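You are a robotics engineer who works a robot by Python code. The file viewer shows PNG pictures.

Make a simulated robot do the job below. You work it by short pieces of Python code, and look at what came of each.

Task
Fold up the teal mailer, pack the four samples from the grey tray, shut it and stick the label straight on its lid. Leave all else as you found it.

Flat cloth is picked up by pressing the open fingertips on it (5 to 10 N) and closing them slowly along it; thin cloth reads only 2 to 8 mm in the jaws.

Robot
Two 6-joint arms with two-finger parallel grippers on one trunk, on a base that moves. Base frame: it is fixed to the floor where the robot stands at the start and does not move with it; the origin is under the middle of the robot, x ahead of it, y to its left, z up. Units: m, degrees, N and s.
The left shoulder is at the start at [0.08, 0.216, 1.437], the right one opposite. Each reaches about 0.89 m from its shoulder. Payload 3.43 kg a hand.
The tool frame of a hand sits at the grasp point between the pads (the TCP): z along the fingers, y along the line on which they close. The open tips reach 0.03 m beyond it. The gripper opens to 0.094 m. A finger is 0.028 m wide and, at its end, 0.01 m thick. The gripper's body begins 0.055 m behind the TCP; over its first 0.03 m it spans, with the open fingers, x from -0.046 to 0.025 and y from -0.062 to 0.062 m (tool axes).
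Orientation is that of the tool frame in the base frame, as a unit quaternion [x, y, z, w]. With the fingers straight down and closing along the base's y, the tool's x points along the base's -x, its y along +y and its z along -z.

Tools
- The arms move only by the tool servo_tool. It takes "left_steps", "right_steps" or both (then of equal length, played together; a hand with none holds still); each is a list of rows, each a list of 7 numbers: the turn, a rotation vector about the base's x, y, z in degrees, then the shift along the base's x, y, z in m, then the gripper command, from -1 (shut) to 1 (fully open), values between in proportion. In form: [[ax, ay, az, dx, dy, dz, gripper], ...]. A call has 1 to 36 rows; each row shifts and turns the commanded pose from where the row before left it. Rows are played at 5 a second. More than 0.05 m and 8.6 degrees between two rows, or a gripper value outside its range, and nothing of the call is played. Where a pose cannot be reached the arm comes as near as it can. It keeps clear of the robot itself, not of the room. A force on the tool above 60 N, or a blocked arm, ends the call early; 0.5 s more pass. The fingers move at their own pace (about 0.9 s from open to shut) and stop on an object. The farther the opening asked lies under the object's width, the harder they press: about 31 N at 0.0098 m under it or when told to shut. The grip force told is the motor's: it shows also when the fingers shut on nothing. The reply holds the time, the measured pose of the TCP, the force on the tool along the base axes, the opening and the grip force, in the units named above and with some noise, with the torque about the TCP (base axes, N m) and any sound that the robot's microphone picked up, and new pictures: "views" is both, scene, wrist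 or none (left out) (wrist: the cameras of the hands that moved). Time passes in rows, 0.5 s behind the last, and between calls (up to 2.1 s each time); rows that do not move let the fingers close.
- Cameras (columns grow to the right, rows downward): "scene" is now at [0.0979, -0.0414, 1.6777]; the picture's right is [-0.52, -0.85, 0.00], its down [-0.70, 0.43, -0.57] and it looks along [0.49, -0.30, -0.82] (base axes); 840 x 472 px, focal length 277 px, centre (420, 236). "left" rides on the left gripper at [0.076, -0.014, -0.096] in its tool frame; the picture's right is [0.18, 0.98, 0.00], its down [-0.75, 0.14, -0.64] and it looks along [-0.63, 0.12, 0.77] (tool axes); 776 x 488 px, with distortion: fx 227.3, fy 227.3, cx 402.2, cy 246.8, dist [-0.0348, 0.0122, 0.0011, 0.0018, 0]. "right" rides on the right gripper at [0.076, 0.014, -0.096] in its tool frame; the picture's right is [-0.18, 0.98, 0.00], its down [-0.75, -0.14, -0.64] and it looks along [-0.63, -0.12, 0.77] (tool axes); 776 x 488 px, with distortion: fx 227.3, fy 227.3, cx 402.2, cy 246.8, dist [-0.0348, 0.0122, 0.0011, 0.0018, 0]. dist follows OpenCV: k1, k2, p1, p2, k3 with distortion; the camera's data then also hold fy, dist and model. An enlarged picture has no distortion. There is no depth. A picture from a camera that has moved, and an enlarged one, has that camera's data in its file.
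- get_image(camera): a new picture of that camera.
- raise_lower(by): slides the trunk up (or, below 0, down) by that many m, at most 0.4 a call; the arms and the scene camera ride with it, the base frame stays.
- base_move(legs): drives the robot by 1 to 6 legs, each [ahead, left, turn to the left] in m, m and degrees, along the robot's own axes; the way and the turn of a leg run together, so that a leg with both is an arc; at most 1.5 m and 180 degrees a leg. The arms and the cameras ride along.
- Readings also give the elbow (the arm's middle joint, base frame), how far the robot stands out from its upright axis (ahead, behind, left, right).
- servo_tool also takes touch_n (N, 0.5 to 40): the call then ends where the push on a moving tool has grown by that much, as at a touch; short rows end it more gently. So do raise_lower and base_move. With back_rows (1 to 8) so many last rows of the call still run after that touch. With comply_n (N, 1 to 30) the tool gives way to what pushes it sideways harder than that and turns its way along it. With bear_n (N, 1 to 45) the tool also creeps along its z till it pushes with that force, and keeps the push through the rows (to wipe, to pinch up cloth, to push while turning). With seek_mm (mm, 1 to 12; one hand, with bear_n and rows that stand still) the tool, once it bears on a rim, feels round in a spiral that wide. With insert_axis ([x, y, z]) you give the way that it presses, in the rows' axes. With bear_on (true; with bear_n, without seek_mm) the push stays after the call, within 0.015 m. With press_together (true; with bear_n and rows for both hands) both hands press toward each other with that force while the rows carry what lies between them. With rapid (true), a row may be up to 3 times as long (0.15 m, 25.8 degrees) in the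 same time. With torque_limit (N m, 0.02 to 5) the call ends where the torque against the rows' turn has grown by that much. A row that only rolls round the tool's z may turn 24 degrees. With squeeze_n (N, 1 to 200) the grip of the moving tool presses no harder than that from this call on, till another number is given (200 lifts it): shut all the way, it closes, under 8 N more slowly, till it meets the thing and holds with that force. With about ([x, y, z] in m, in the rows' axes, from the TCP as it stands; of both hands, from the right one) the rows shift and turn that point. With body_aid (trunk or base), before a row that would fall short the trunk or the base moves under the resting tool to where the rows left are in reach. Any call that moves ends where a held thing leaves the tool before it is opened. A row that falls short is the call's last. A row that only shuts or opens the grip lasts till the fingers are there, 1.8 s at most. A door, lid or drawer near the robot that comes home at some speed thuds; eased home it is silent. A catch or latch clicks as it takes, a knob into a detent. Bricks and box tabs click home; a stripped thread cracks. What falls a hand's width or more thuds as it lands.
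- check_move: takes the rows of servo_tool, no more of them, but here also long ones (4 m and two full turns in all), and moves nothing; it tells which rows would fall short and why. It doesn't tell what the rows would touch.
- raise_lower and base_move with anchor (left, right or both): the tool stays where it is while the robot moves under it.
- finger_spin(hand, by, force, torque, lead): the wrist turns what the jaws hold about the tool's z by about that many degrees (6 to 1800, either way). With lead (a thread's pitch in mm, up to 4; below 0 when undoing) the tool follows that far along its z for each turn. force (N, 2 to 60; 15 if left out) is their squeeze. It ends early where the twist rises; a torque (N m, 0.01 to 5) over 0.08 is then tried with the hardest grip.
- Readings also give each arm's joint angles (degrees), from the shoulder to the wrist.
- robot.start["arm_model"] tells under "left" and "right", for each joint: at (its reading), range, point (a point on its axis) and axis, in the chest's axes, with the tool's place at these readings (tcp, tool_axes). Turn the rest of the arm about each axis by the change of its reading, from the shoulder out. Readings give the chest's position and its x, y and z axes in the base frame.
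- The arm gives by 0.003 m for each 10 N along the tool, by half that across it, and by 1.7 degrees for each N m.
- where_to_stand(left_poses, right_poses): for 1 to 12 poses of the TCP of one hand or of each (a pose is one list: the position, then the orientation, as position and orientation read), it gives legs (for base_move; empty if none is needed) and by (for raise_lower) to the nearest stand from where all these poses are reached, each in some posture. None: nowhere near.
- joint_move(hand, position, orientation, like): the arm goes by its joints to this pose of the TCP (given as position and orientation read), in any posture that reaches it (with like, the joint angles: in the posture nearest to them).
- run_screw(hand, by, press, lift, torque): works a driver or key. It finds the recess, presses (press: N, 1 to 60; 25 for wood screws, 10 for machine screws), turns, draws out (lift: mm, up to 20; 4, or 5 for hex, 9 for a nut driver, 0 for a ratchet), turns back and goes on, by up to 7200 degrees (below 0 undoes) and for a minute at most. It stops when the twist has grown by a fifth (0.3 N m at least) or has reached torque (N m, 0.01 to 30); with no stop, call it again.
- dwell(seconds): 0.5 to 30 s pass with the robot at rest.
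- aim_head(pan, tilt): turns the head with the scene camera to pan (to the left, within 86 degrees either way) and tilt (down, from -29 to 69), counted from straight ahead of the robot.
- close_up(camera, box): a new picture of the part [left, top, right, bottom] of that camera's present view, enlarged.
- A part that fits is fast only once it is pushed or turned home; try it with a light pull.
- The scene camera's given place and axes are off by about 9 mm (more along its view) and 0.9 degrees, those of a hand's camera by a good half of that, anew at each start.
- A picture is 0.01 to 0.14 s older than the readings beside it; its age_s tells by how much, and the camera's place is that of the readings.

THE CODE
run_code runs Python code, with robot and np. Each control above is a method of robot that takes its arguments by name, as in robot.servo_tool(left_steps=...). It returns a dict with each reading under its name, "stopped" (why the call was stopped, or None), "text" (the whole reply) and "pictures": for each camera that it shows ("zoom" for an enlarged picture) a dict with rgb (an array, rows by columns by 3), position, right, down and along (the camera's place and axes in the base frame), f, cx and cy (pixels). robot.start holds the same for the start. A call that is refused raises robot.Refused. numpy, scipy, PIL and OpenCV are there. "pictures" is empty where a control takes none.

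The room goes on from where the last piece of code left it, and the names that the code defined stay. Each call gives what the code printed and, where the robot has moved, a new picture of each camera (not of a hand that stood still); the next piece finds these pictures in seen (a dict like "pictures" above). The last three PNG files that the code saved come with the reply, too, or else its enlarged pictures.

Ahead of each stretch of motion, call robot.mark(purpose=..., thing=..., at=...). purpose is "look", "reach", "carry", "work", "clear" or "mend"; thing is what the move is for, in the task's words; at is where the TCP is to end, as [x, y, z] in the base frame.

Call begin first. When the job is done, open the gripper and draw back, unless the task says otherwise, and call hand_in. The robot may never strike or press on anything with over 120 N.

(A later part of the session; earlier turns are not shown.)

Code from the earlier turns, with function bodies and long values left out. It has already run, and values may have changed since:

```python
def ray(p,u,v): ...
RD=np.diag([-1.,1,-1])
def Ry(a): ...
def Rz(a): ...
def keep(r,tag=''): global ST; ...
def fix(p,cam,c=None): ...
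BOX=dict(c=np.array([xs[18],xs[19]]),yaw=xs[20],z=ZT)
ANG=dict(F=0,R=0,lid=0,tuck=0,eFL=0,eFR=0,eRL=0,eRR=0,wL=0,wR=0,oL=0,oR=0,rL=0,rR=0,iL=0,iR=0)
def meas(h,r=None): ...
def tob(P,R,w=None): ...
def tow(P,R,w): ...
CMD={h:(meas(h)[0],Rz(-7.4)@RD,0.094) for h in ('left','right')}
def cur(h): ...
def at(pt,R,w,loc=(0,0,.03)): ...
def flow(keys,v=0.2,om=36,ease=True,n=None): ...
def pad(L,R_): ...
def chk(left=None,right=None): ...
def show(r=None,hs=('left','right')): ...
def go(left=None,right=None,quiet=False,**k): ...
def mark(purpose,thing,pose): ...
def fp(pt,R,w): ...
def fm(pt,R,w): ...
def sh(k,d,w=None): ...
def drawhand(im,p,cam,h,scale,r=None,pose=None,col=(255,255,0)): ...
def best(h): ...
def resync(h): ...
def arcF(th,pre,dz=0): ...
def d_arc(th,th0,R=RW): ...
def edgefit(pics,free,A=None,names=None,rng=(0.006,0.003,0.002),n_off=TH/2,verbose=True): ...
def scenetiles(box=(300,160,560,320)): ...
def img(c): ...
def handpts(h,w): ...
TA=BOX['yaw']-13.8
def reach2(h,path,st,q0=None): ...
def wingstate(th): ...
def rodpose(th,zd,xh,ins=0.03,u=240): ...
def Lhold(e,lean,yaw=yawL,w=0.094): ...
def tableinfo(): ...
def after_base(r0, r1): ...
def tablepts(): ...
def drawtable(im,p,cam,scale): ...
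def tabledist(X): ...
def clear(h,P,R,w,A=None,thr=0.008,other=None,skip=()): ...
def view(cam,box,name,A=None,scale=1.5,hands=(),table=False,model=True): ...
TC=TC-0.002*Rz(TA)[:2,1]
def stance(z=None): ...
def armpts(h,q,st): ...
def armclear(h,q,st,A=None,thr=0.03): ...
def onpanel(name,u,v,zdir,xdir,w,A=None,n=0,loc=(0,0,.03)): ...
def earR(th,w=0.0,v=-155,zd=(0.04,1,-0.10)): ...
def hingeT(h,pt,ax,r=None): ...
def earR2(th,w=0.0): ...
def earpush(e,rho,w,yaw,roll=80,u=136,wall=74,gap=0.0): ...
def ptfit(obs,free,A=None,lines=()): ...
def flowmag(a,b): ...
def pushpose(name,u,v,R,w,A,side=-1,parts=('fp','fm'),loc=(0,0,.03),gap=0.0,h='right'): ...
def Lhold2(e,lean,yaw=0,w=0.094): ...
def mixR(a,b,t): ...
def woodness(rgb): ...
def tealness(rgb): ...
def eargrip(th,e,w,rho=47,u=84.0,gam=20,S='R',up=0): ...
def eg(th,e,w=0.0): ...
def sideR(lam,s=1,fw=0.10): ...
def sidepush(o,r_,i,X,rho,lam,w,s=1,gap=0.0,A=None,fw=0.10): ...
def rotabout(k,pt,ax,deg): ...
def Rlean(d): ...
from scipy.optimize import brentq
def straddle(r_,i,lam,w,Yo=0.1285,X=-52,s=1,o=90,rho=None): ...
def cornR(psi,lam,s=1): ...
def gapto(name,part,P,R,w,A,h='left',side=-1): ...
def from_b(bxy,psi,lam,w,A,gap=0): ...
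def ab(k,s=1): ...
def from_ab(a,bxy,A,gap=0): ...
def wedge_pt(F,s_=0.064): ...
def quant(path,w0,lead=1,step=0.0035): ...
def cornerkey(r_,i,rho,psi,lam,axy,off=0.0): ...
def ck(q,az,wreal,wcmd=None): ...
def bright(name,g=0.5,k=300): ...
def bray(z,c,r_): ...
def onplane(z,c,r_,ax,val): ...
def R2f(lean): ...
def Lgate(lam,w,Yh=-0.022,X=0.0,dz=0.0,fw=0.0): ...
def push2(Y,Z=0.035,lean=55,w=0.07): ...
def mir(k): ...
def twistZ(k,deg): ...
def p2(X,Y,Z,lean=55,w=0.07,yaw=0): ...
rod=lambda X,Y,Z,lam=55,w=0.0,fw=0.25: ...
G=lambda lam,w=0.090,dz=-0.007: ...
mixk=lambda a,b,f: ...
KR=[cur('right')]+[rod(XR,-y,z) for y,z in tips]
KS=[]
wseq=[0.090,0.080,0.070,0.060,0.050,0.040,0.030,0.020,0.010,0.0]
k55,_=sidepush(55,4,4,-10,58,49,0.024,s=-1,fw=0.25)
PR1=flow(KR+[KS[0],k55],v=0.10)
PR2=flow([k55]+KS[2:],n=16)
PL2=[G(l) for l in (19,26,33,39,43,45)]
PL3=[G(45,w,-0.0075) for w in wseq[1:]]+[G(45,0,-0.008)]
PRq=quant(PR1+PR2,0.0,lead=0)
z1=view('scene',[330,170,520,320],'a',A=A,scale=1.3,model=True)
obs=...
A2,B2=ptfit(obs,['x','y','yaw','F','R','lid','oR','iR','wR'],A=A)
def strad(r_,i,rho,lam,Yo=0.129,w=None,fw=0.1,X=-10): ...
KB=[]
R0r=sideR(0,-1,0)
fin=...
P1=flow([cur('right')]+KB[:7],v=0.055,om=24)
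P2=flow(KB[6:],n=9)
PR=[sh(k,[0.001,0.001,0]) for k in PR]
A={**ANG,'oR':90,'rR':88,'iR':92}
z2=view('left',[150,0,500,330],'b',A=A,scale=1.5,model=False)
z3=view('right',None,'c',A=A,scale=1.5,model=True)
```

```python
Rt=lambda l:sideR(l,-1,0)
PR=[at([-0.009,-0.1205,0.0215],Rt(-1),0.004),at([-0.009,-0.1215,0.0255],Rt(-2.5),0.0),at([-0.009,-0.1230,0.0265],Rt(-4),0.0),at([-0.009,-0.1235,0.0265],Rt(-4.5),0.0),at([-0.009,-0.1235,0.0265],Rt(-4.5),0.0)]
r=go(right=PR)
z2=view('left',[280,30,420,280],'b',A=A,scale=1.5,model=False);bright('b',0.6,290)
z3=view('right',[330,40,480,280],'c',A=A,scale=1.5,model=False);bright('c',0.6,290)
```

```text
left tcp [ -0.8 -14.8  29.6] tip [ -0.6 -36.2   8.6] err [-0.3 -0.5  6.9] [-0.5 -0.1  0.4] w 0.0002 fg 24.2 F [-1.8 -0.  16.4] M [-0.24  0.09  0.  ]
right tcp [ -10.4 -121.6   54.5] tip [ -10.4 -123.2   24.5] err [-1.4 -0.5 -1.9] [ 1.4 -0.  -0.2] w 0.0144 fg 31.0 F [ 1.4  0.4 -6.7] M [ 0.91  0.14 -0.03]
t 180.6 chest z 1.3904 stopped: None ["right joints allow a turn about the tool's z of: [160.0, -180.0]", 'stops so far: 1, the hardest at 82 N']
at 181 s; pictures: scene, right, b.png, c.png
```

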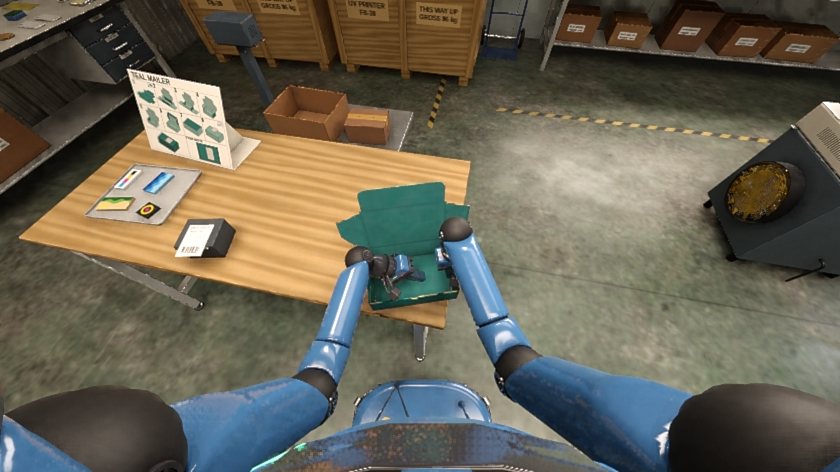

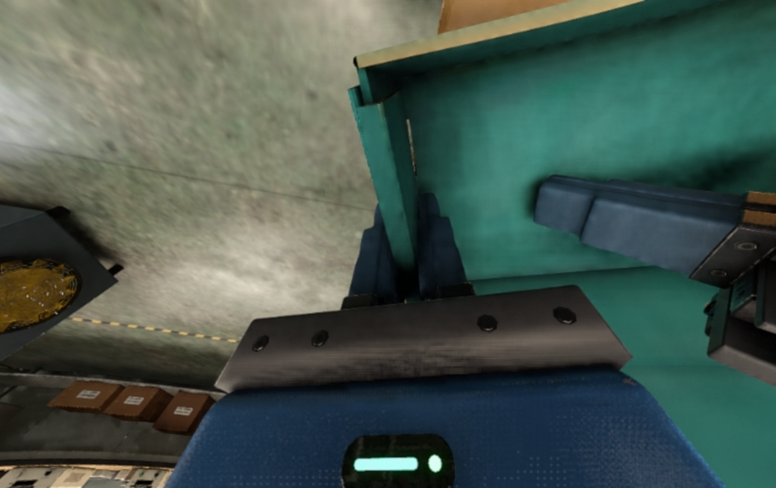

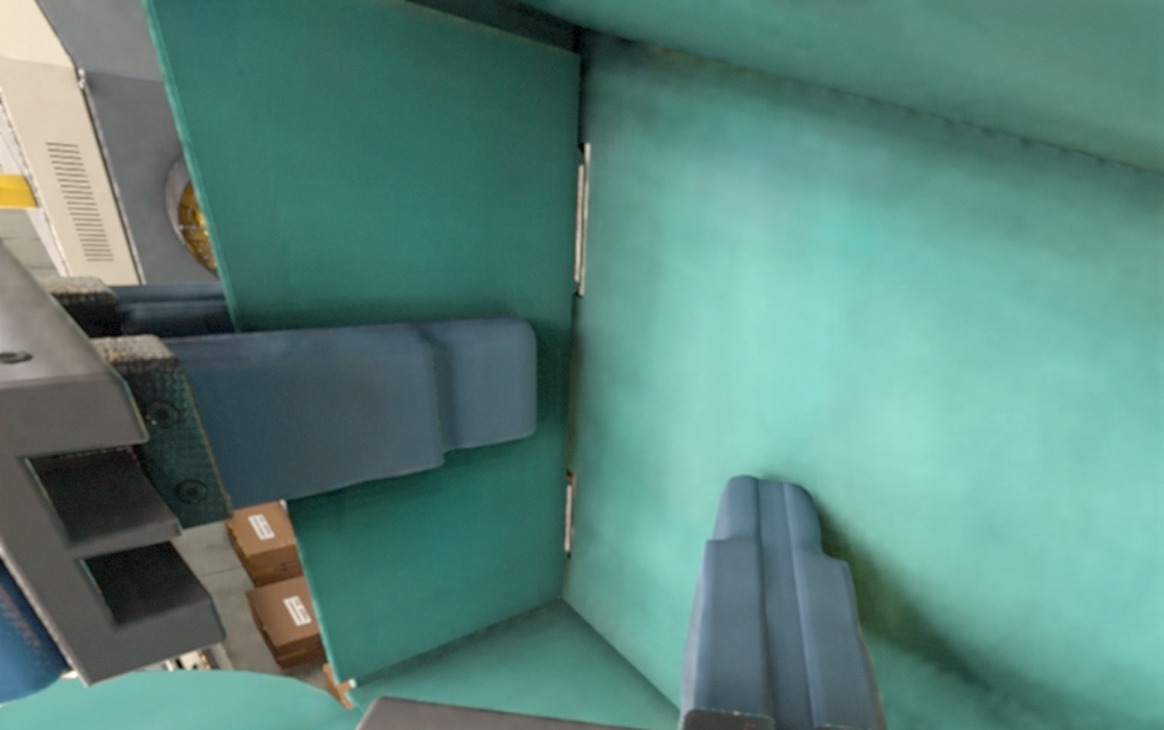

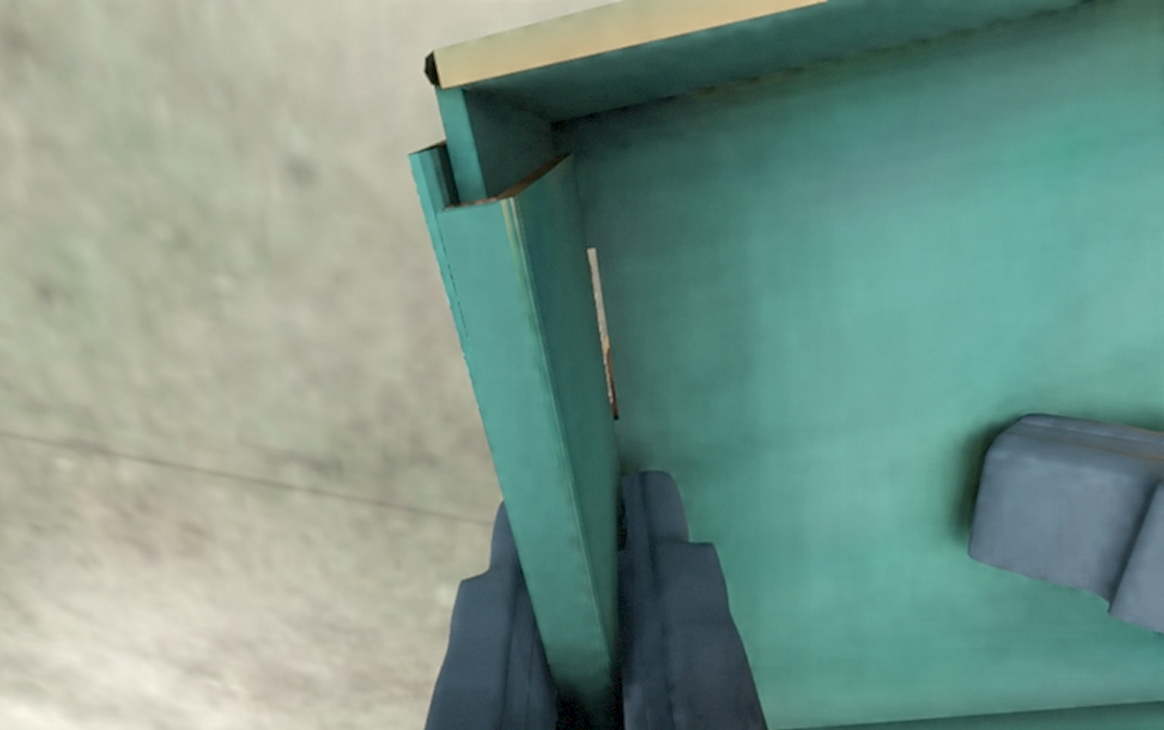

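```python
PR=[at([-0.009,-0.1235,z],Rt(-4),0.0) for z in (0.024,0.021,0.018,0.015,0.0135)]
r=go(right=PR)
z2=view('left',[280,30,420,280],'b',A=A,scale=1.5,model=False);bright('b',0.6,290)
```

```text
left tcp [ -0.6 -15.   29.3] tip [ -0.2 -36.4   8.3] err [-0.1 -0.7  6.6] [-0.5 -0.7  0.5] w 0.0002 fg 24.3 F [ 3.5 -0.9 12.6] M [-0.21 -0.03  0.  ]
right tcp [  -9.6 -122.    53.7] tip [  -9.6 -123.4   23.7] err [-0.6 -0.6 10.3] [1.4 0.  0.2] w 0.0143 fg 31.0 F [-1.3 -1.5 21.4] M [ 0.9   0.47 -0.04]
t 181.8 chest z 1.3918 stopped: None ["right joints allow a turn about the tool's z of: [160.0, -180.0]", 'stops so far: 1, the hardest at 82 N']
at 182 s; pictures: scene, b.png
```

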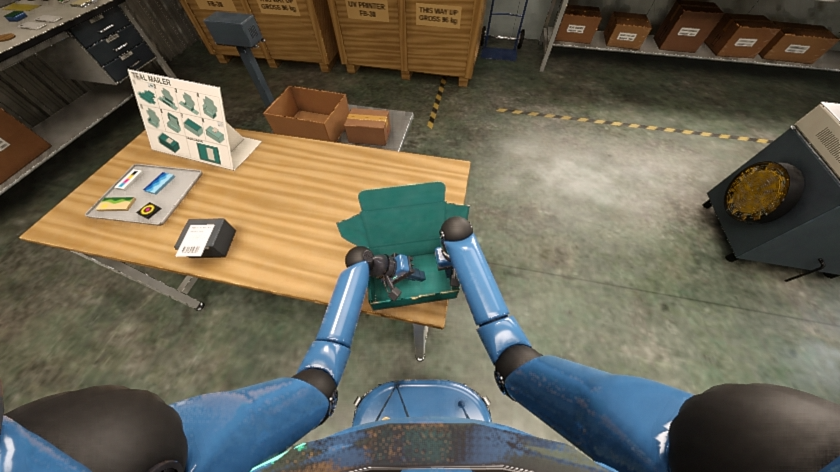

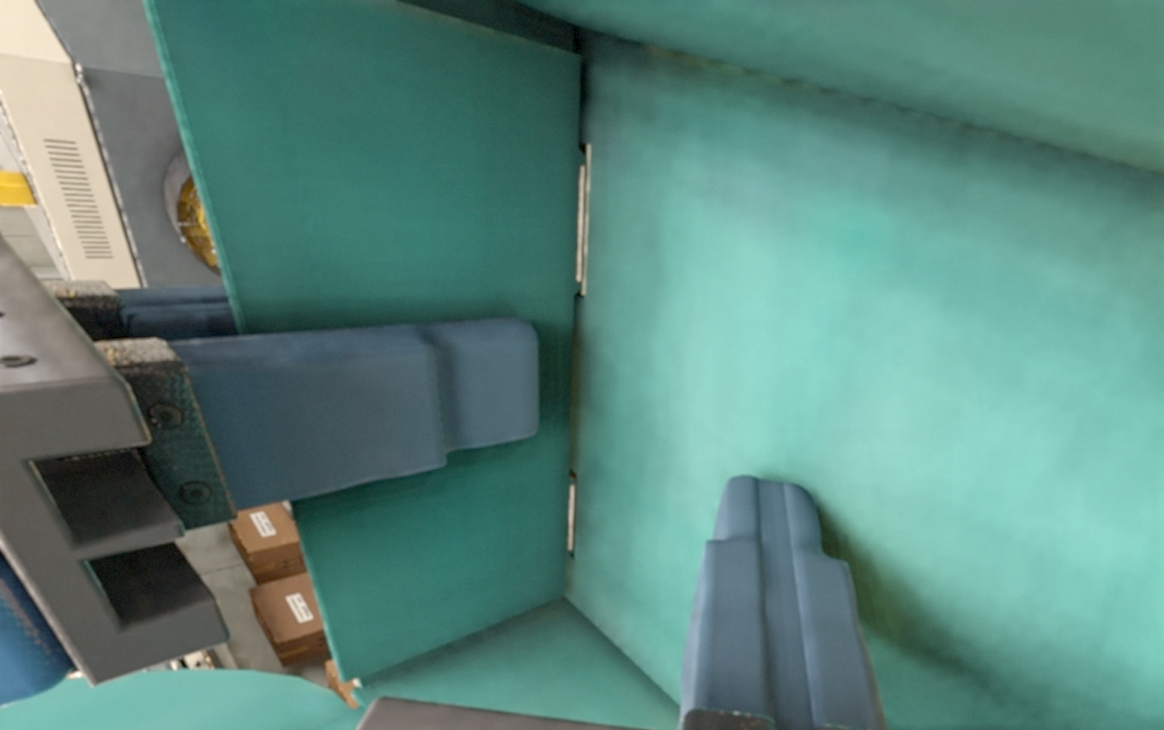

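```python
PR=[at([-0.009,-0.1235,z],Rt(-4),0.009) for z in (0.0135,0.0135,0.012,0.0105,0.0095,0.0095)]
r=go(right=PR)
z2=view('left',[280,30,420,280],'b',A=A,scale=1.5,model=False);bright('b',0.6,290)
```

```text
left tcp [  0.4 -14.9  28.5] tip [  0.7 -36.3   7.5] err [ 0.9 -0.6  5.8] [-0.5 -0.3  0.5] w 0.0002 fg 24.5 F [ 1.  -0.6 14.1] M [-0.19 -0.01  0.04]
right tcp [  -8.3 -121.5   54. ] tip [  -8.2 -121.8   24. ] err [ 0.7 -0.1 14.6] [ 3.4 -0.1  0.1] w 0.013 fg 13.4 F [-2.  -0.9 -1.5] M [ 0.21 -0.14 -0.09]
t 183.7 chest z 1.3915 stopped: None ["right hand out of reach, approached as far as the arm can: row 1 (row 1: the arm can't take that pose from this posture; short by 0.0 m and 3.0 degrees)", "right joints allow a turn about the tool's z of: [160.0, -180.0]", 'stops so far: 1, the hardest at 82 N']
at 184 s; pictures: scene, b.png
```

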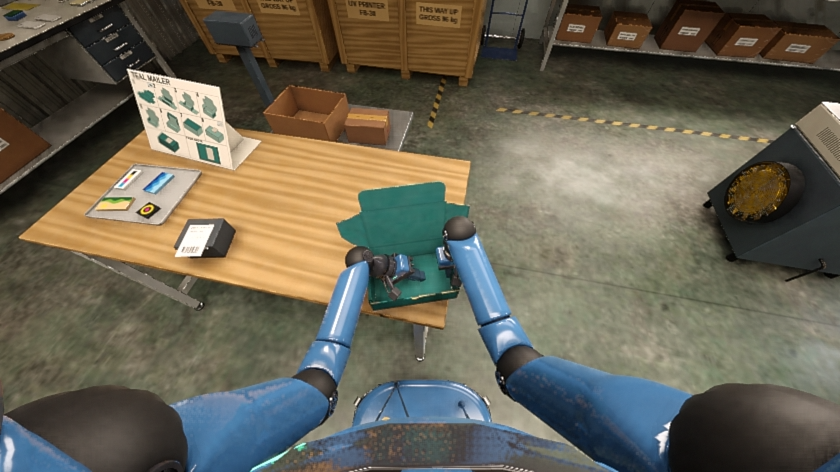

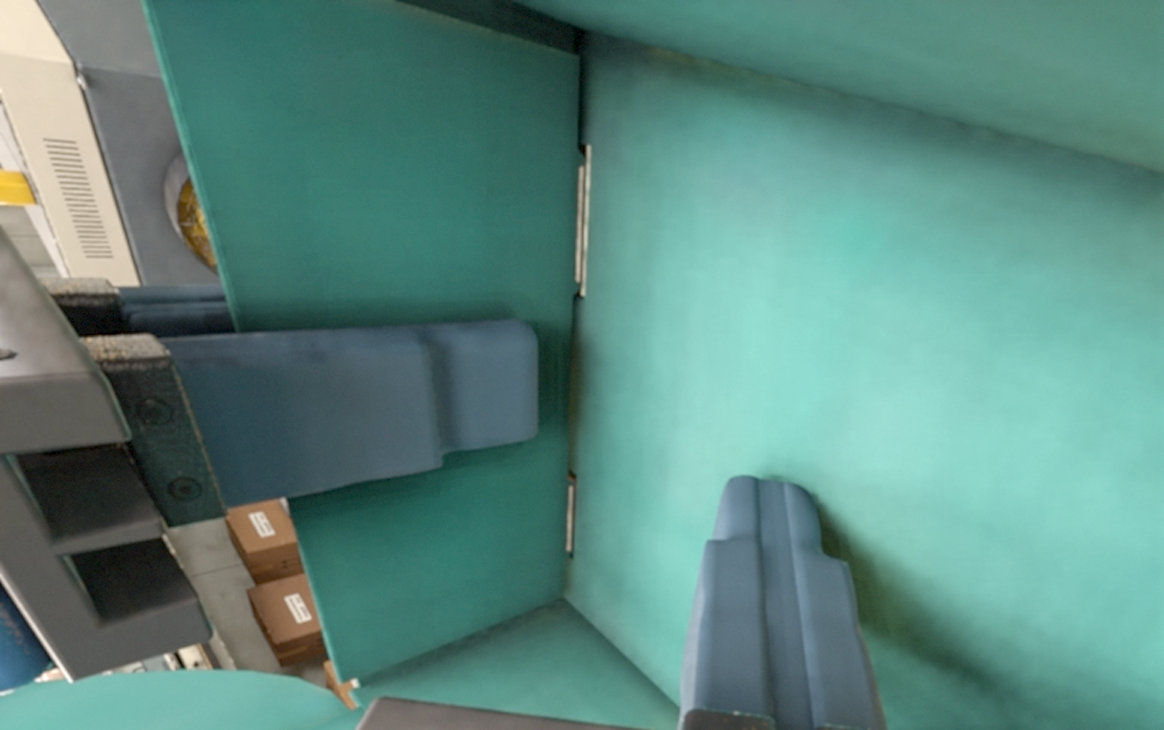

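```python
P,R,w=meas('right');CMD['right']=(P,R,0.009)
k0=cur('right')
PR=[sh(k0,[0,0,-d]) for d in (0.002,0.005,0.008,0.011,0.013)]
chk(right=PR)
r=go(right=PR)
z2=view('left',[280,30,420,280],'b',A=A,scale=1.5,model=False);bright('b',0.6,290)
```

```text
R 5 {'bad': [], 'lo': array([-17.,  11.,  86.,  -1., -99.,   9.]), 'hi': array([-17.,  11.,  88.,  -1., -97.,   9.]), 'step': np.float64(1.0)}
every row is in reach
left tcp [  0.2 -14.8  28.6] tip [  0.6 -36.2   7.6] err [ 0.7 -0.5  5.9] [-0.5 -0.7  0.5] w 0.0002 fg 24.2 F [ 2.8 -1.4 12.2] M [-0.23 -0.04  0.04]
right tcp [  -7.5 -121.4   40.4] tip [  -7.  -121.6   10.4] err [ 0.8  0.1 -0.6] [ 0.1 -0.7 -0.1] w 0.0139 fg 15.9 F [-0.6 -0.9 20.1] M [ 0.23 -0.04  0.  ]
t 185.2 chest z 1.3916 stopped: None ["right joints allow a turn about the tool's z of: [160.0, -180.0]", 'heard: click, click', 'stops so far: 1, the hardest at 82 N']
at 185 s; pictures: scene, right, b.png
```

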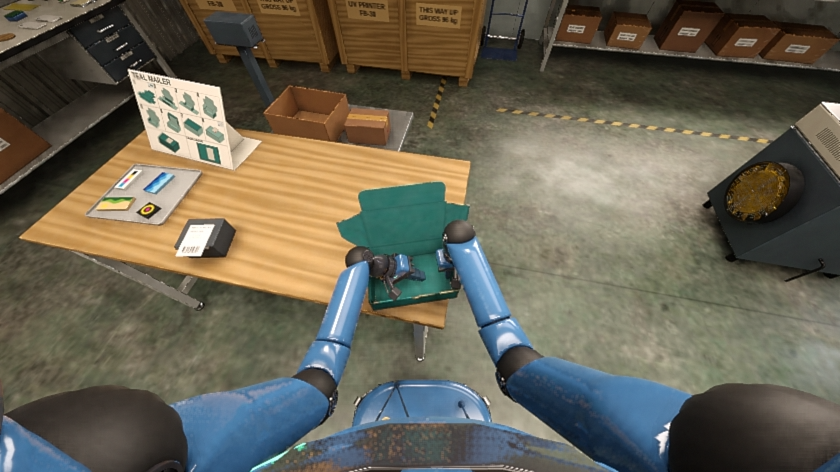

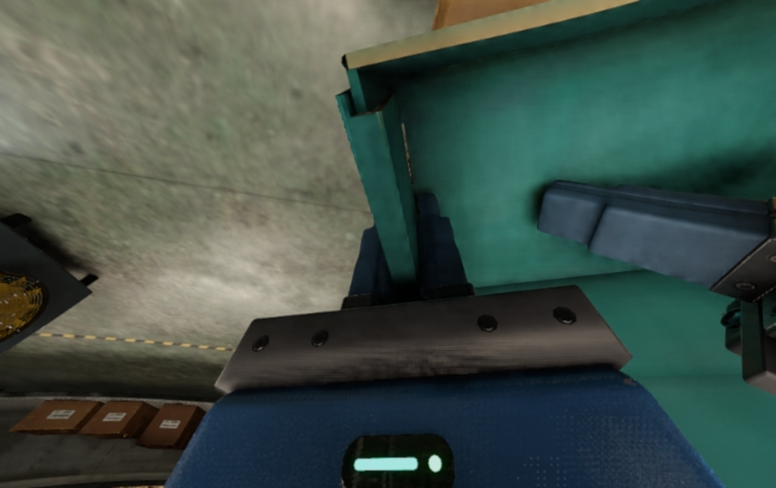

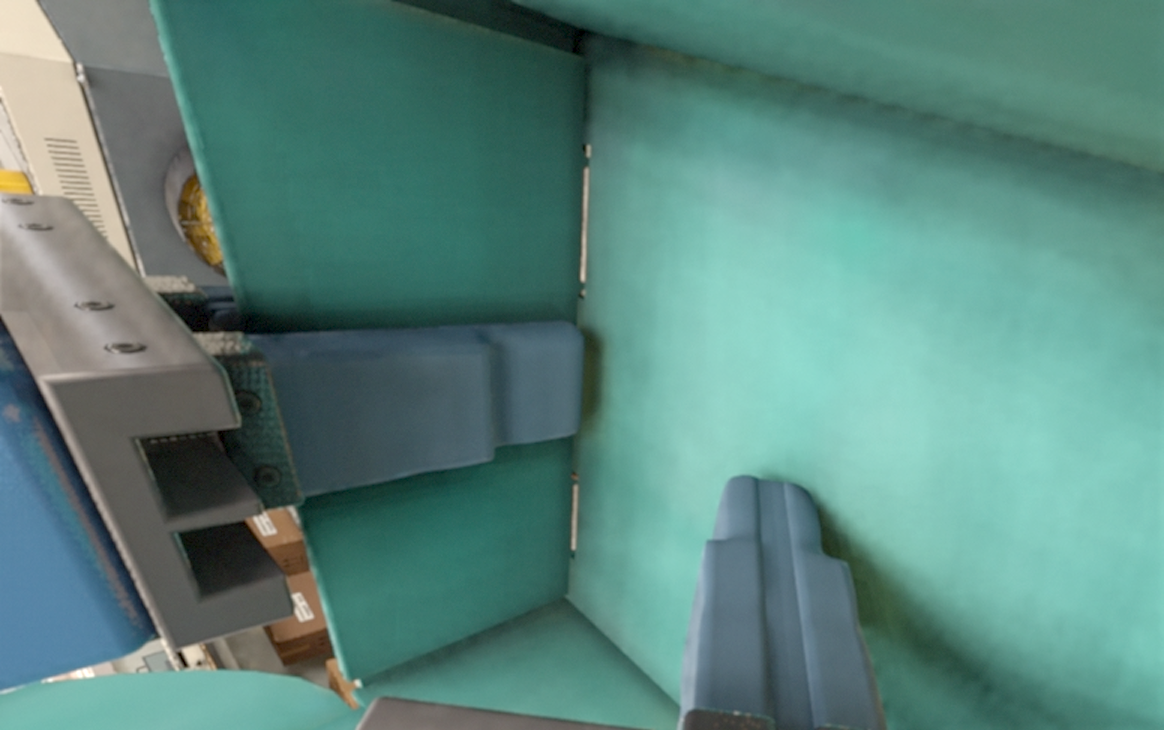

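```python
ANG.update({'oR':90,'rR':90,'iR':90,'eFR':90,'eRR':90})
print(TA,TC)
z1=view('scene',[70,140,250,270],'a',scale=1.5,model=False)
z2=view('scene',[110,55,290,185],'b',scale=1.5,model=False)
```

```text
-20.951602777618028 [ 0.292  -0.6698]
at 185 s; pictures: a.png, b.png
```

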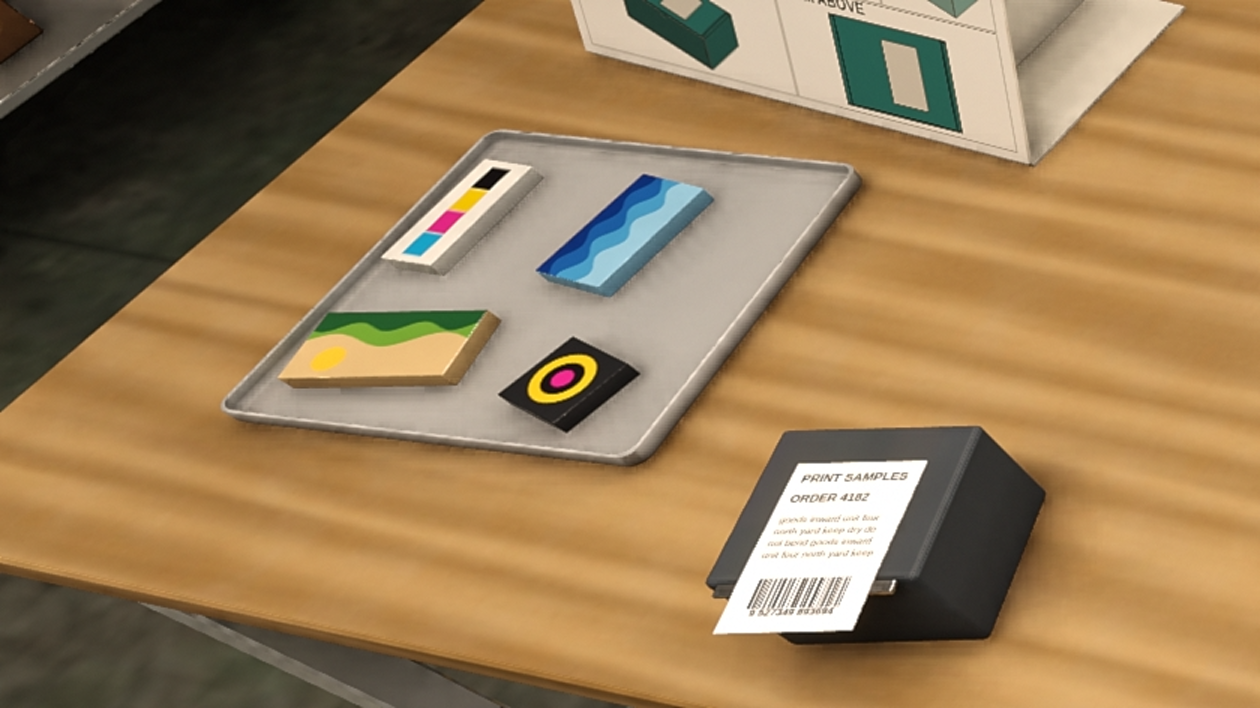

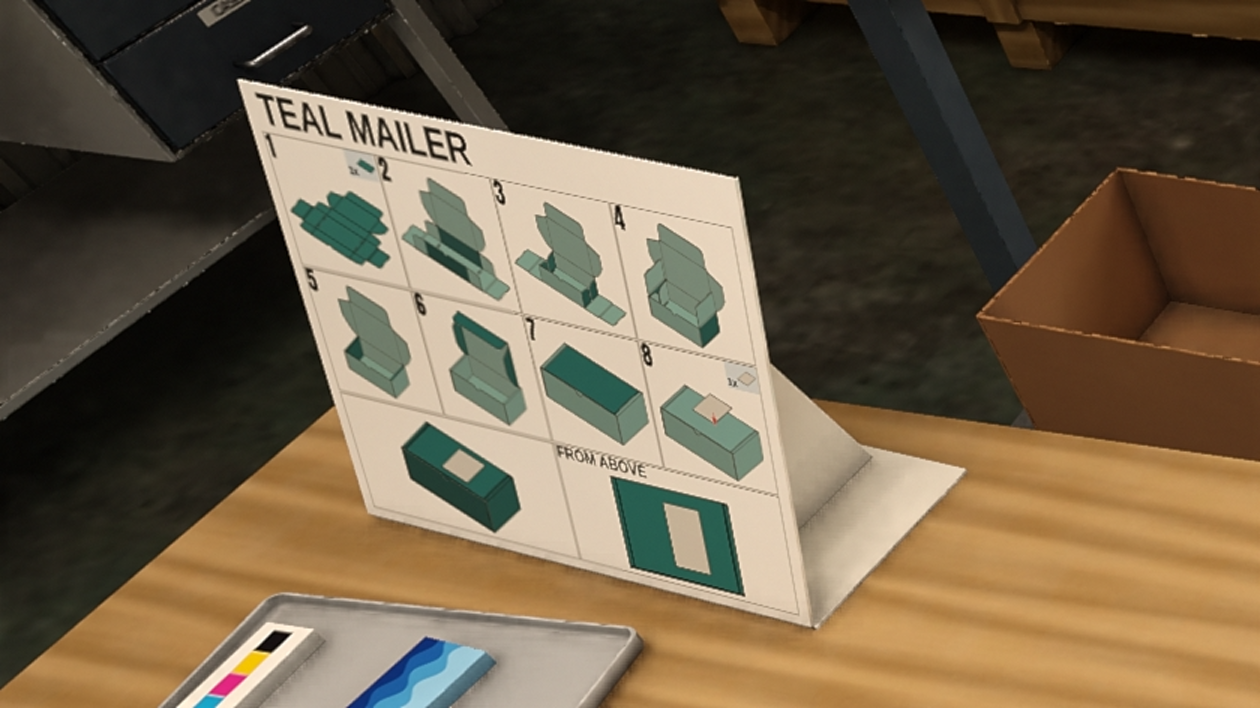

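```python
def wray(z,c,r_): return ray(fix(z,z['cam']),(c+.5)/z['scale']-.5,(r_+.5)/z['scale']-.5)
def wz(z,c,r_,h):
    o,d=wray(z,c,r_);return o+d*(h-o[2])/d[2]
ED=Rz(TA)[:2,0];ET=Rz(TA)[:2,1]
def td(p): q=np.array(p[:2])-TC;return np.array([q@ET,q@ED])
def wtd(t,d): return np.array(TC)+t*ET+d*ED
ZT=0.8005
for n,z,c,r_,h in [('tray FL',z1,218,410,.012),('tray FR',z1,640,460,.012),('tray BR',z1,855,165,.012),('tray BL',z1,492,128,.012),('disp base FR',z1,990,637,0),('disp base BR',z1,1045,493,0),('disp base FL',z1,795,643,0),('card R',z2,815,627,0),('card L',z2,370,514,0),('card foot',z2,965,468,0),
 ('white',z1,458,212,.02),('blue',z1,622,230,.018),('green',z1,385,346,.018),('black',z1,563,378,.016)]:
    p=wz(z,c,r_,ZT+h);print(n,p.round(3),td(p).round(3))
for h in (.07,.08,.09):
    print(h,[td(wz(z1,c,r_,ZT+h)).round(3) for c,r_ in ((920,578),(978,427),(783,431),(706,584),(713,633),(855,631),(926,461),(796,462))])
print(td(ST['chest position']),td(BOX['c']))
```

```text
tray FL [0.884 0.527 0.812] [1.329 0.125]
tray FR [0.796 0.239 0.812] [1.029 0.146]
tray BR [1.054 0.17  0.812] [1.057 0.411]
tray BL [1.138 0.45  0.812] [1.348 0.39 ]
disp base FR [ 0.633 -0.003  0.801] [0.745 0.08 ]
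disp base BR [ 0.737 -0.016  0.8  ] [0.77  0.182]
disp base FL [0.647 0.113 0.8  ] [0.858 0.052]
card R [1.047 0.05  0.8  ] [0.942 0.448]
card L [1.235 0.423 0.8  ] [1.358 0.49 ]
card foot [ 1.216 -0.036  0.8  ] [0.923 0.636]
white [1.04  0.431 0.82 ] [1.295 0.305]
blue [1.005 0.311 0.818] [1.171 0.315]
green [0.918 0.433 0.818] [1.254 0.19 ]
black [0.872 0.307 0.816] [1.12  0.192]
0.07 [array([0.744, 0.081]), array([0.772, 0.183]), array([0.886, 0.156]), array([0.86 , 0.052]), array([0.835, 0.025]), array([0.759, 0.043]), array([0.788, 0.154]), array([0.864, 0.138])]
0.08 [array([0.734, 0.077]), array([0.762, 0.178]), array([0.874, 0.151]), array([0.849, 0.049]), array([0.824, 0.022]), array([0.749, 0.039]), array([0.778, 0.149]), array([0.853, 0.133])]
0.09 [array([0.724, 0.073]), array([0.752, 0.172]), array([0.863, 0.146]), array([0.838, 0.045]), array([0.813, 0.019]), array([0.739, 0.036]), array([0.768, 0.144]), array([0.841, 0.128])]
[-0.0057 -0.3314] [0.1237 0.1274]
at 185 s; pictures: none, as the robot has not moved
```

```python
SM={'white':([(383,258),(427,264),(529,166),(483,160)],.021),'blue':([(537,270),(600,286),(705,188),(645,175)],.016),'green':([(279,378),(445,374),(484,310),(328,312)],.018),'black':([(499,394),(556,420),(630,363),(574,337)],.015)}
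SP={}
for n,(cs,h) in SM.items():
    Q=np.array([td(wz(z1,c,r_,ZT+h))[::-1] for c,r_ in cs]);a=(Q[1]-Q[0]+Q[2]-Q[3])/2;b=(Q[3]-Q[0]+Q[2]-Q[1])/2
    print(n,Q.mean(0).round(3),'a',np.linalg.norm(a).round(4),np.degrees(np.arctan2(a[1],a[0])).round(1),'b',np.linalg.norm(b).round(4),np.degrees(np.arctan2(b[1],b[0])).round(1))
    L=a if np.linalg.norm(a)>np.linalg.norm(b)+0.01 else b
    SP[n]=(Q.mean(0),np.degrees(np.arctan2(L[1],L[0])))
def gp(xy,z,az,tilt,w=0.07):
    R=Rz(az)@Ry(-tilt)@RD;return at([xy[0],xy[1],z],R,w)
print(gp((0,0),0,0,20)[1].round(2))
for st in [(-0.31,0.80,1.39,0),(-0.31,0.76,1.39,0),(-0.30,0.80,1.33,0),(-0.30,0.78,1.33,-10),(-0.29,0.82,1.33,-15)]:
    print(st)
    ps=[gp(SP['white'][0],0.006,SP['white'][1],t) for t in (0,15)]+[gp(SP['blue'][0],0.006,SP['blue'][1],t) for t in (0,15)]+[gp(SP['green'][0],0.006,SP['green'][1]+180,t) for t in (0,15)]+[gp(SP['green'][0],0.006,SP['green'][1],0)]+[gp(SP['black'][0],0.006,SP['black'][1],0)]
    es,qs=reach2('left',ps,st);print(' pick',es,qs[0],qs[4],qs[6])
    ps=[gp((0.16+0.012*s,0.575+0.055*s),z,az,t) for s in (1,-1) for z in (0.005,0.10) for az,t in ((-15,0),(-15,15))]
    es,qs=reach2('left',ps,st);print(' place',es,qs[0],qs[5])
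```

```text
white [0.305 1.296] a 0.036 -87.6 b 0.0971 0.8
blue [0.318 1.175] a 0.0528 -93.6 b 0.0973 -5.6
green [0.192 1.256] a 0.1071 -76.9 b 0.0562 15.3
black [0.193 1.12 ] a 0.0538 -102.2 b 0.0537 -15.4
[[-0.94  0.    0.34]
 [ 0.    1.    0.  ]
 [-0.34  0.   -0.94]]
(-0.31, 0.8, 1.39, 0)
 pick [15, 0, 0, 0, 0, 0, 0, 0] [28, 52, 17, 0, -69, -27] [30, 22, 71, 0, -92, 73] [30, 22, 71, 0, -92, -107]
 place [0, 0, 0, 0, 30, 0, 0, 0] [-44, 37, 44, 0, -82, 29] [-56, 46, 27, -11, -62, 46]
(-0.31, 0.76, 1.39, 0)
 pick [31, 0, 0, 0, 0, 0, 0, 0] [31, 53, 17, 0, -69, -30] [34, 26, 64, 0, -90, 69] [34, 26, 64, 0, -90, -111]
 place [0, 0, 0, 0, 4, 1170, 1040, 0] [-41, 30, 56, 0, -87, 26] [-43, 77, 17, -164, -111, 170]
(-0.3, 0.8, 1.33, 0)
 pick [0, 0, 0, 0, 0, 0, 0, 0] [28, 45, 42, 0, -86, -27] [30, 20, 83, 0, -104, 73] [30, 20, 83, 0, -104, -107]
 place [0, 0, 0, 0, 0, 0, 0, 0] [-45, 33, 62, 0, -95, 30] [-57, 38, 52, -10, -79, 43]
(-0.3, 0.78, 1.33, -10)
 pick [0, 0, 0, 0, 0, 0, 0, 0] [43, 41, 49, 0, -90, -32] [46, 19, 86, 0, -104, 67] [46, 19, 86, 0, -104, -113]
 place [0, 0, 12, 0, 0, 0, 0, 0] [-34, 24, 78, 0, -102, 29] [-48, 28, 70, -10, -87, 43]
(-0.29, 0.82, 1.33, -15)
 pick [0, 0, 0, 0, 0, 0, 0, 0] [47, 32, 64, 0, -96, -31] [50, 12, 94, 0, -107, 68] [50, 12, 94, 0, -107, -112]
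 place [0, 0, 11, 0, 0, 0, 0, 0] [-34, 24, 77, 0, -101, 34] [-47, 30, 66, -11, -86, 47]
at 185 s; pictures: none, as the robot has not moved
```

```python
CMD['right']=(CMD['right'][0]-[0,0,0.009],)+CMD['right'][1:]
def robpose(x,y,z,R,w,loc=(0,0,.03)):
    """pose given in the robot's own frame (z over the table) -> box frame"""
    s=stance();M=Rz(s[3]);return at(np.array([s[0],s[1],0])+M@np.array([x,y,z]),M@R,w,loc)
kl=cur('left');kr=cur('right');s=stance();print(s)
lpark=robpose(0.44,0.33,0.13,Rz(50)@Ry(-12)@RD,0.0)
LP=flow([kl,sh(kl,[0,0,0.02]),at([-0.008,-0.01,0.105],sideR(40,1,0.1),0.0),at([-0.04,0.12,0.135],mixR(sideR(35,1,0.15),lpark[1],0.35),0.0),lpark],v=0.17,om=38)
gripB=(meas('right')[0].copy(),)
Pm,Rm,wm=tob(*meas('right'));GRIP=(Pm.copy(),kr[1].copy())
print(GRIP)
k1=(np.r_[Pm[:2],Pm[2]+0.002],kr[1],0.003)
k2=sh(k1,[0,0,0.03])
M=Rz(s[3]);tgt=np.array([s[0],s[1],0])+M@(np.array([0.45,-0.24,0.04])+Pm)
k3=(tgt,M@kr[1],0.003)
RP=[kr]*7+[sh(kr,[0,0,0.006],0.003),k1,k1]+flow([k1,k2,k3],v=0.15)
LP,RP=pad(LP,RP)
for i,(a,b) in enumerate(zip(LP,RP)): print(i,np.round((a[0]+a[1][:,2]*.03)*1e3),clear('left',*a,thr=0.01,other=b) if i<10 else '',np.round(b[0]*1e3))
chk(LP,RP)
```

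```text
(np.float64(-0.4750388224919801), np.float64(0.040421029737683835), 1.3916, np.float64(-8.859275037799616))
(array([-0.0075, -0.1214,  0.0404]), array([[-1.    , -0.0019,  0.002 ],
       [-0.002 ,  0.9999, -0.01  ],
       [-0.002 , -0.01  , -0.9999]]))
0 [ -0. -35.  16.] {'fp-table': 8.7, 'fp-base': 6.3} [  -8. -122.   32.]
1 [ -1. -32.  49.] {} [  -8. -122.   32.]
2 [ -4. -22.  83.] {'hands': 29} [  -8. -122.   32.]
3 [ -8.  -9. 105.] {} [  -8. -122.   32.]
4 [-16.  13. 117.] {} [  -8. -122.   32.]
5 [-26.  46. 127.] {} [  -8. -122.   32.]
6 [-36.  83. 133.] {} [  -8. -122.   32.]
7 [-40. 118. 135.] {} [  -8. -122.   38.]
8 [-38. 151. 134.] {} [  -7. -121.   42.]
9 [-33. 184. 134.] {} [  -7. -121.   42.]
10 [-25. 217. 133.]  [  -7. -121.   57.]
11 [-13. 250. 132.]  [  -8. -122.   73.]
12 [  2. 284. 131.]  [  -9. -125.   75.]
13 [ 11. 299. 130.]  [ -12. -134.   76.]
14 [ 11. 299. 130.]  [ -16. -148.   77.]
15 [ 11. 299. 130.]  [ -22. -166.   78.]
16 [ 11. 299. 130.]  [ -29. -188.   79.]
17 [ 11. 299. 130.]  [ -38. -215.   80.]
18 [ 11. 299. 130.]  [ -48. -247.   80.]
19 [ 11. 299. 130.]  [ -60. -282.   80.]
20 [ 11. 299. 130.]  [ -73. -321.   80.]
21 [ 11. 299. 130.]  [ -87. -364.   80.]
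22 [ 11. 299. 130.]  [ -93. -385.   80.]
L 23 {'bad': [], 'lo': array([  -9.,   -9.,   83.,   -8., -111.,   10.]), 'hi': array([ 13.,   4., 129.,  44., -76.,  34.]), 'step': np.float64(9.0)}
R 23 {'bad': [], 'lo': array([ -18.,    4.,   85.,   -1., -106.,  -22.]), 'hi': array([ 22.,  11., 102.,  -1., -96.,   9.]), 'step': np.float64(7.0)}
every row is in reach
at 185 s; pictures: scene
```

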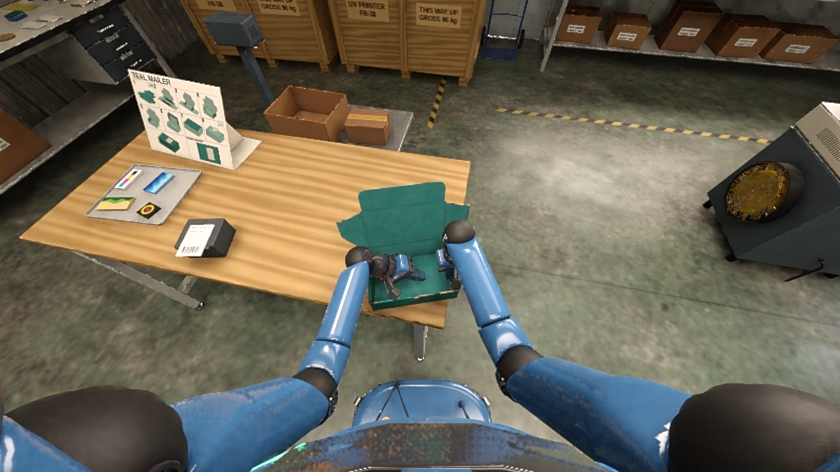

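```python
mark('clear','teal mailer',LP[7])
r=go(LP[:8],RP[:8],quiet=True)
mark('carry','teal mailer',RP[-1])
r=go(LP[8:],RP[8:])
z1=view('scene',[330,100,680,380],'a',scale=1.3,model=False)
```

```text
left tcp [  5.9 293.1 157.7] tip [ 10.6 297.2 128.4] err [ 0.  -1.5 -1.6] [-0.  -0.1  0.3] w 0.0002 fg 24.0 F [ 0.7 -0.1 -0.4] M [-0.02  0.02  0.  ]
right tcp [ -93.4 -384.6   78.3] tip [ -93.6 -385.1   48.3] err [ 0.   0.2 -2.1] [-0.4  0.3  0.1] w 0.0131 fg 31.1 F [-0.6  0.1 -0.6] M [-0.14  0.06  0.02]
t 191.5 chest z 1.3908 stopped: None ["left joints allow a turn about the tool's z of: [200.0, -130.0]", "right joints allow a turn about the tool's z of: [190.0, -150.0]", 'stops so far: 1, the hardest at 82 N']
at 192 s; pictures: scene, right, left, a.png
```

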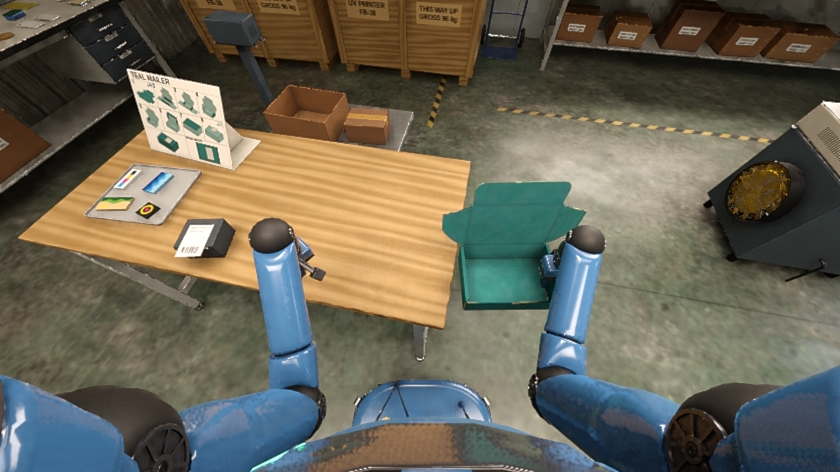

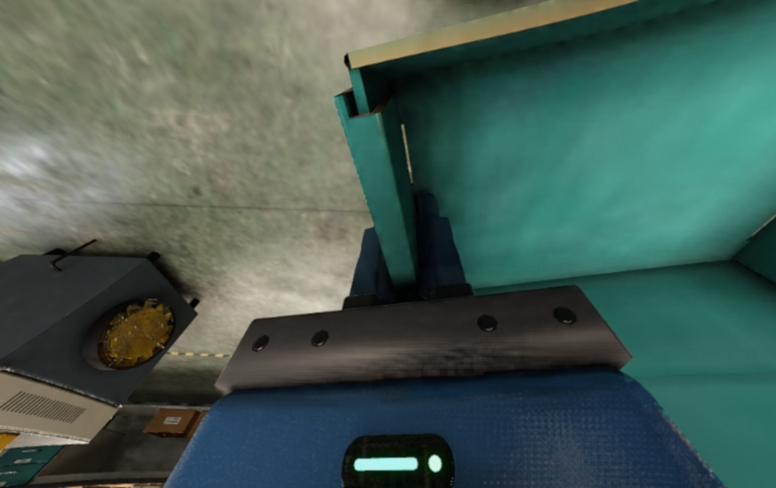

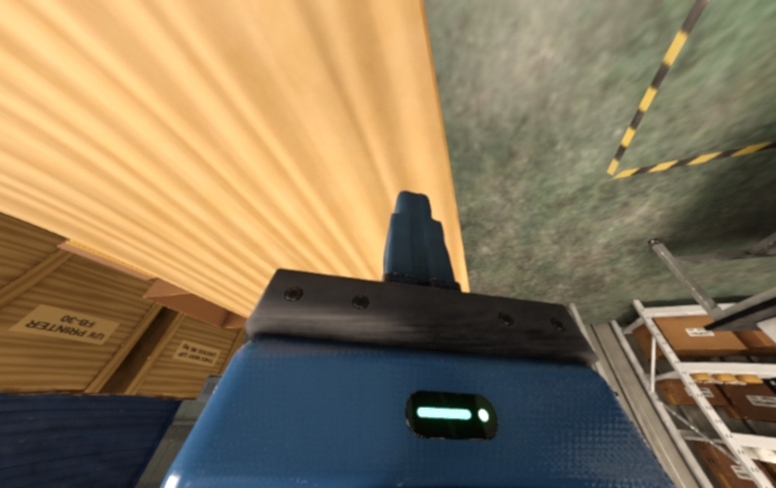

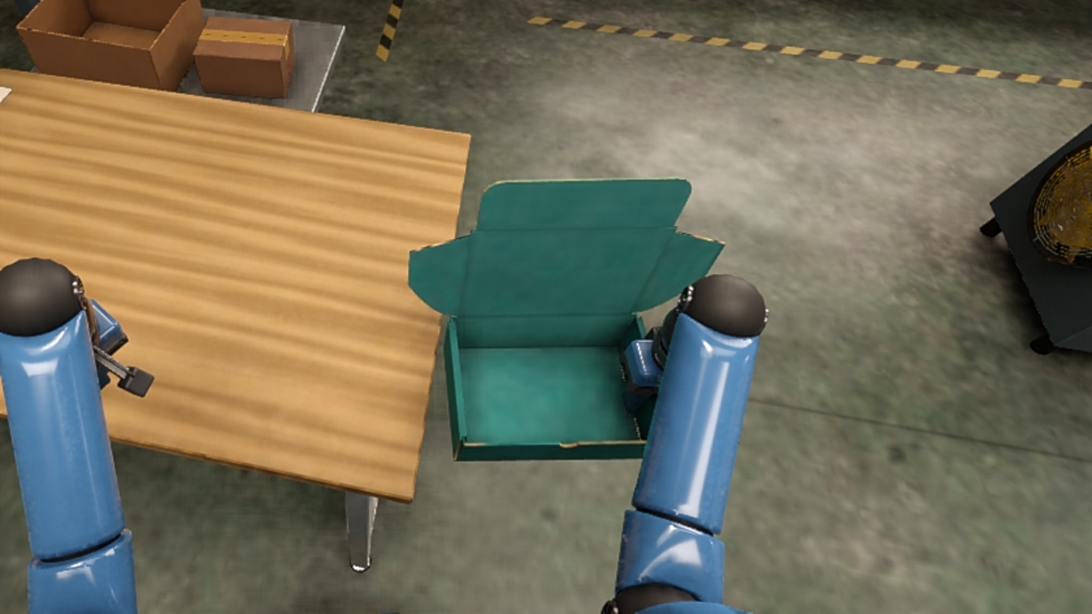

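```python
def legto(t,d,hd=0):
    x,y,h=ST['robot x, y, heading'];D=wtd(t,d)-np.array([x,y]);turn=TA+hd-h
    v=Rz(h+turn/2)[:2,:2].T@D/np.sinc(np.radians(turn/2)/np.pi);return [float(v[0]),float(v[1]),float(turn)]
leg=legto(0.80,-0.305);print(leg)
robot.mark(purpose='carry',thing='teal mailer',at=[*map(float,wtd(0.44,0.14)),0.88])
r0=dict(ST);r=keep(robot.base_move(legs=[leg]));after_base(r0,r)
print(r['stopped'],r['robot x, y, heading'],td(r['chest position']),td(r['right_position']),r['right_position'],r['time_s'])
```

```text
[0.10681389281802732, 0.7984067375310375, -11.751602777618029]
None [0.2898, 0.1956, -20.5] [ 0.8042 -0.3102] [0.4446 0.1331] [0.5753, -0.3022, 0.88] 196.5
at 196 s; pictures: scene, right, left
```

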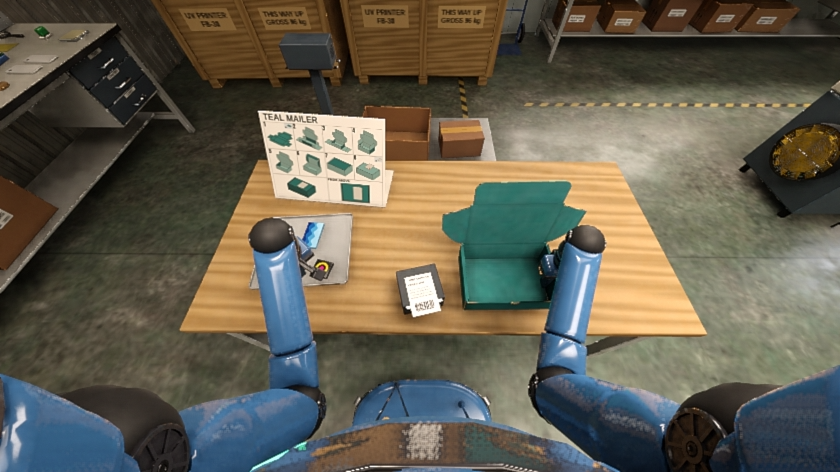

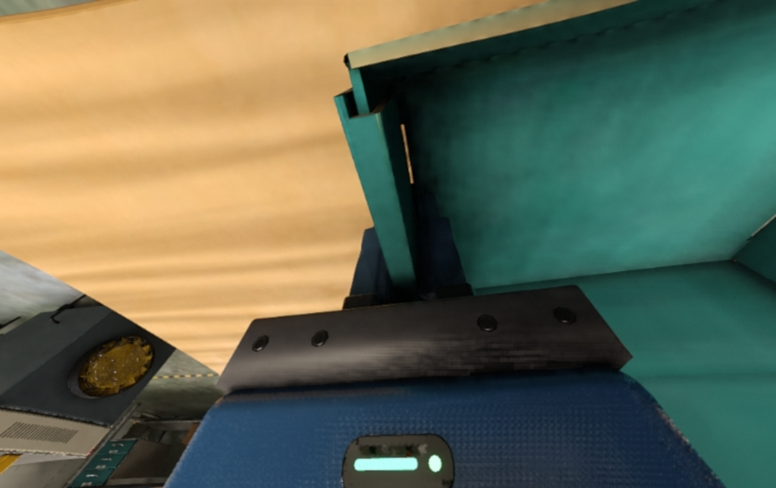

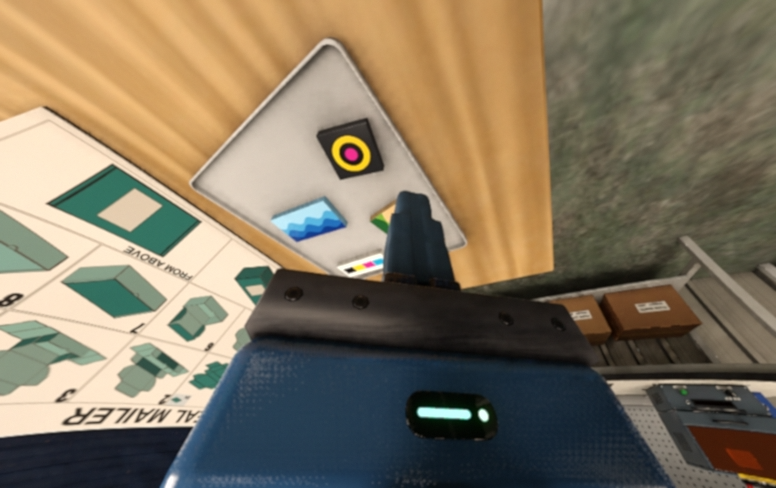

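```python
zc=view('scene',[255,105,395,210],'a',scale=1.6,model=False)
zs=view('scene',[275,210,365,295],'b',scale=1.4,model=False)
zl=view('left',[255,100,435,290],'c',scale=1.5,model=False)
```

```text
at 196 s; pictures: a.png, b.png, c.png
```

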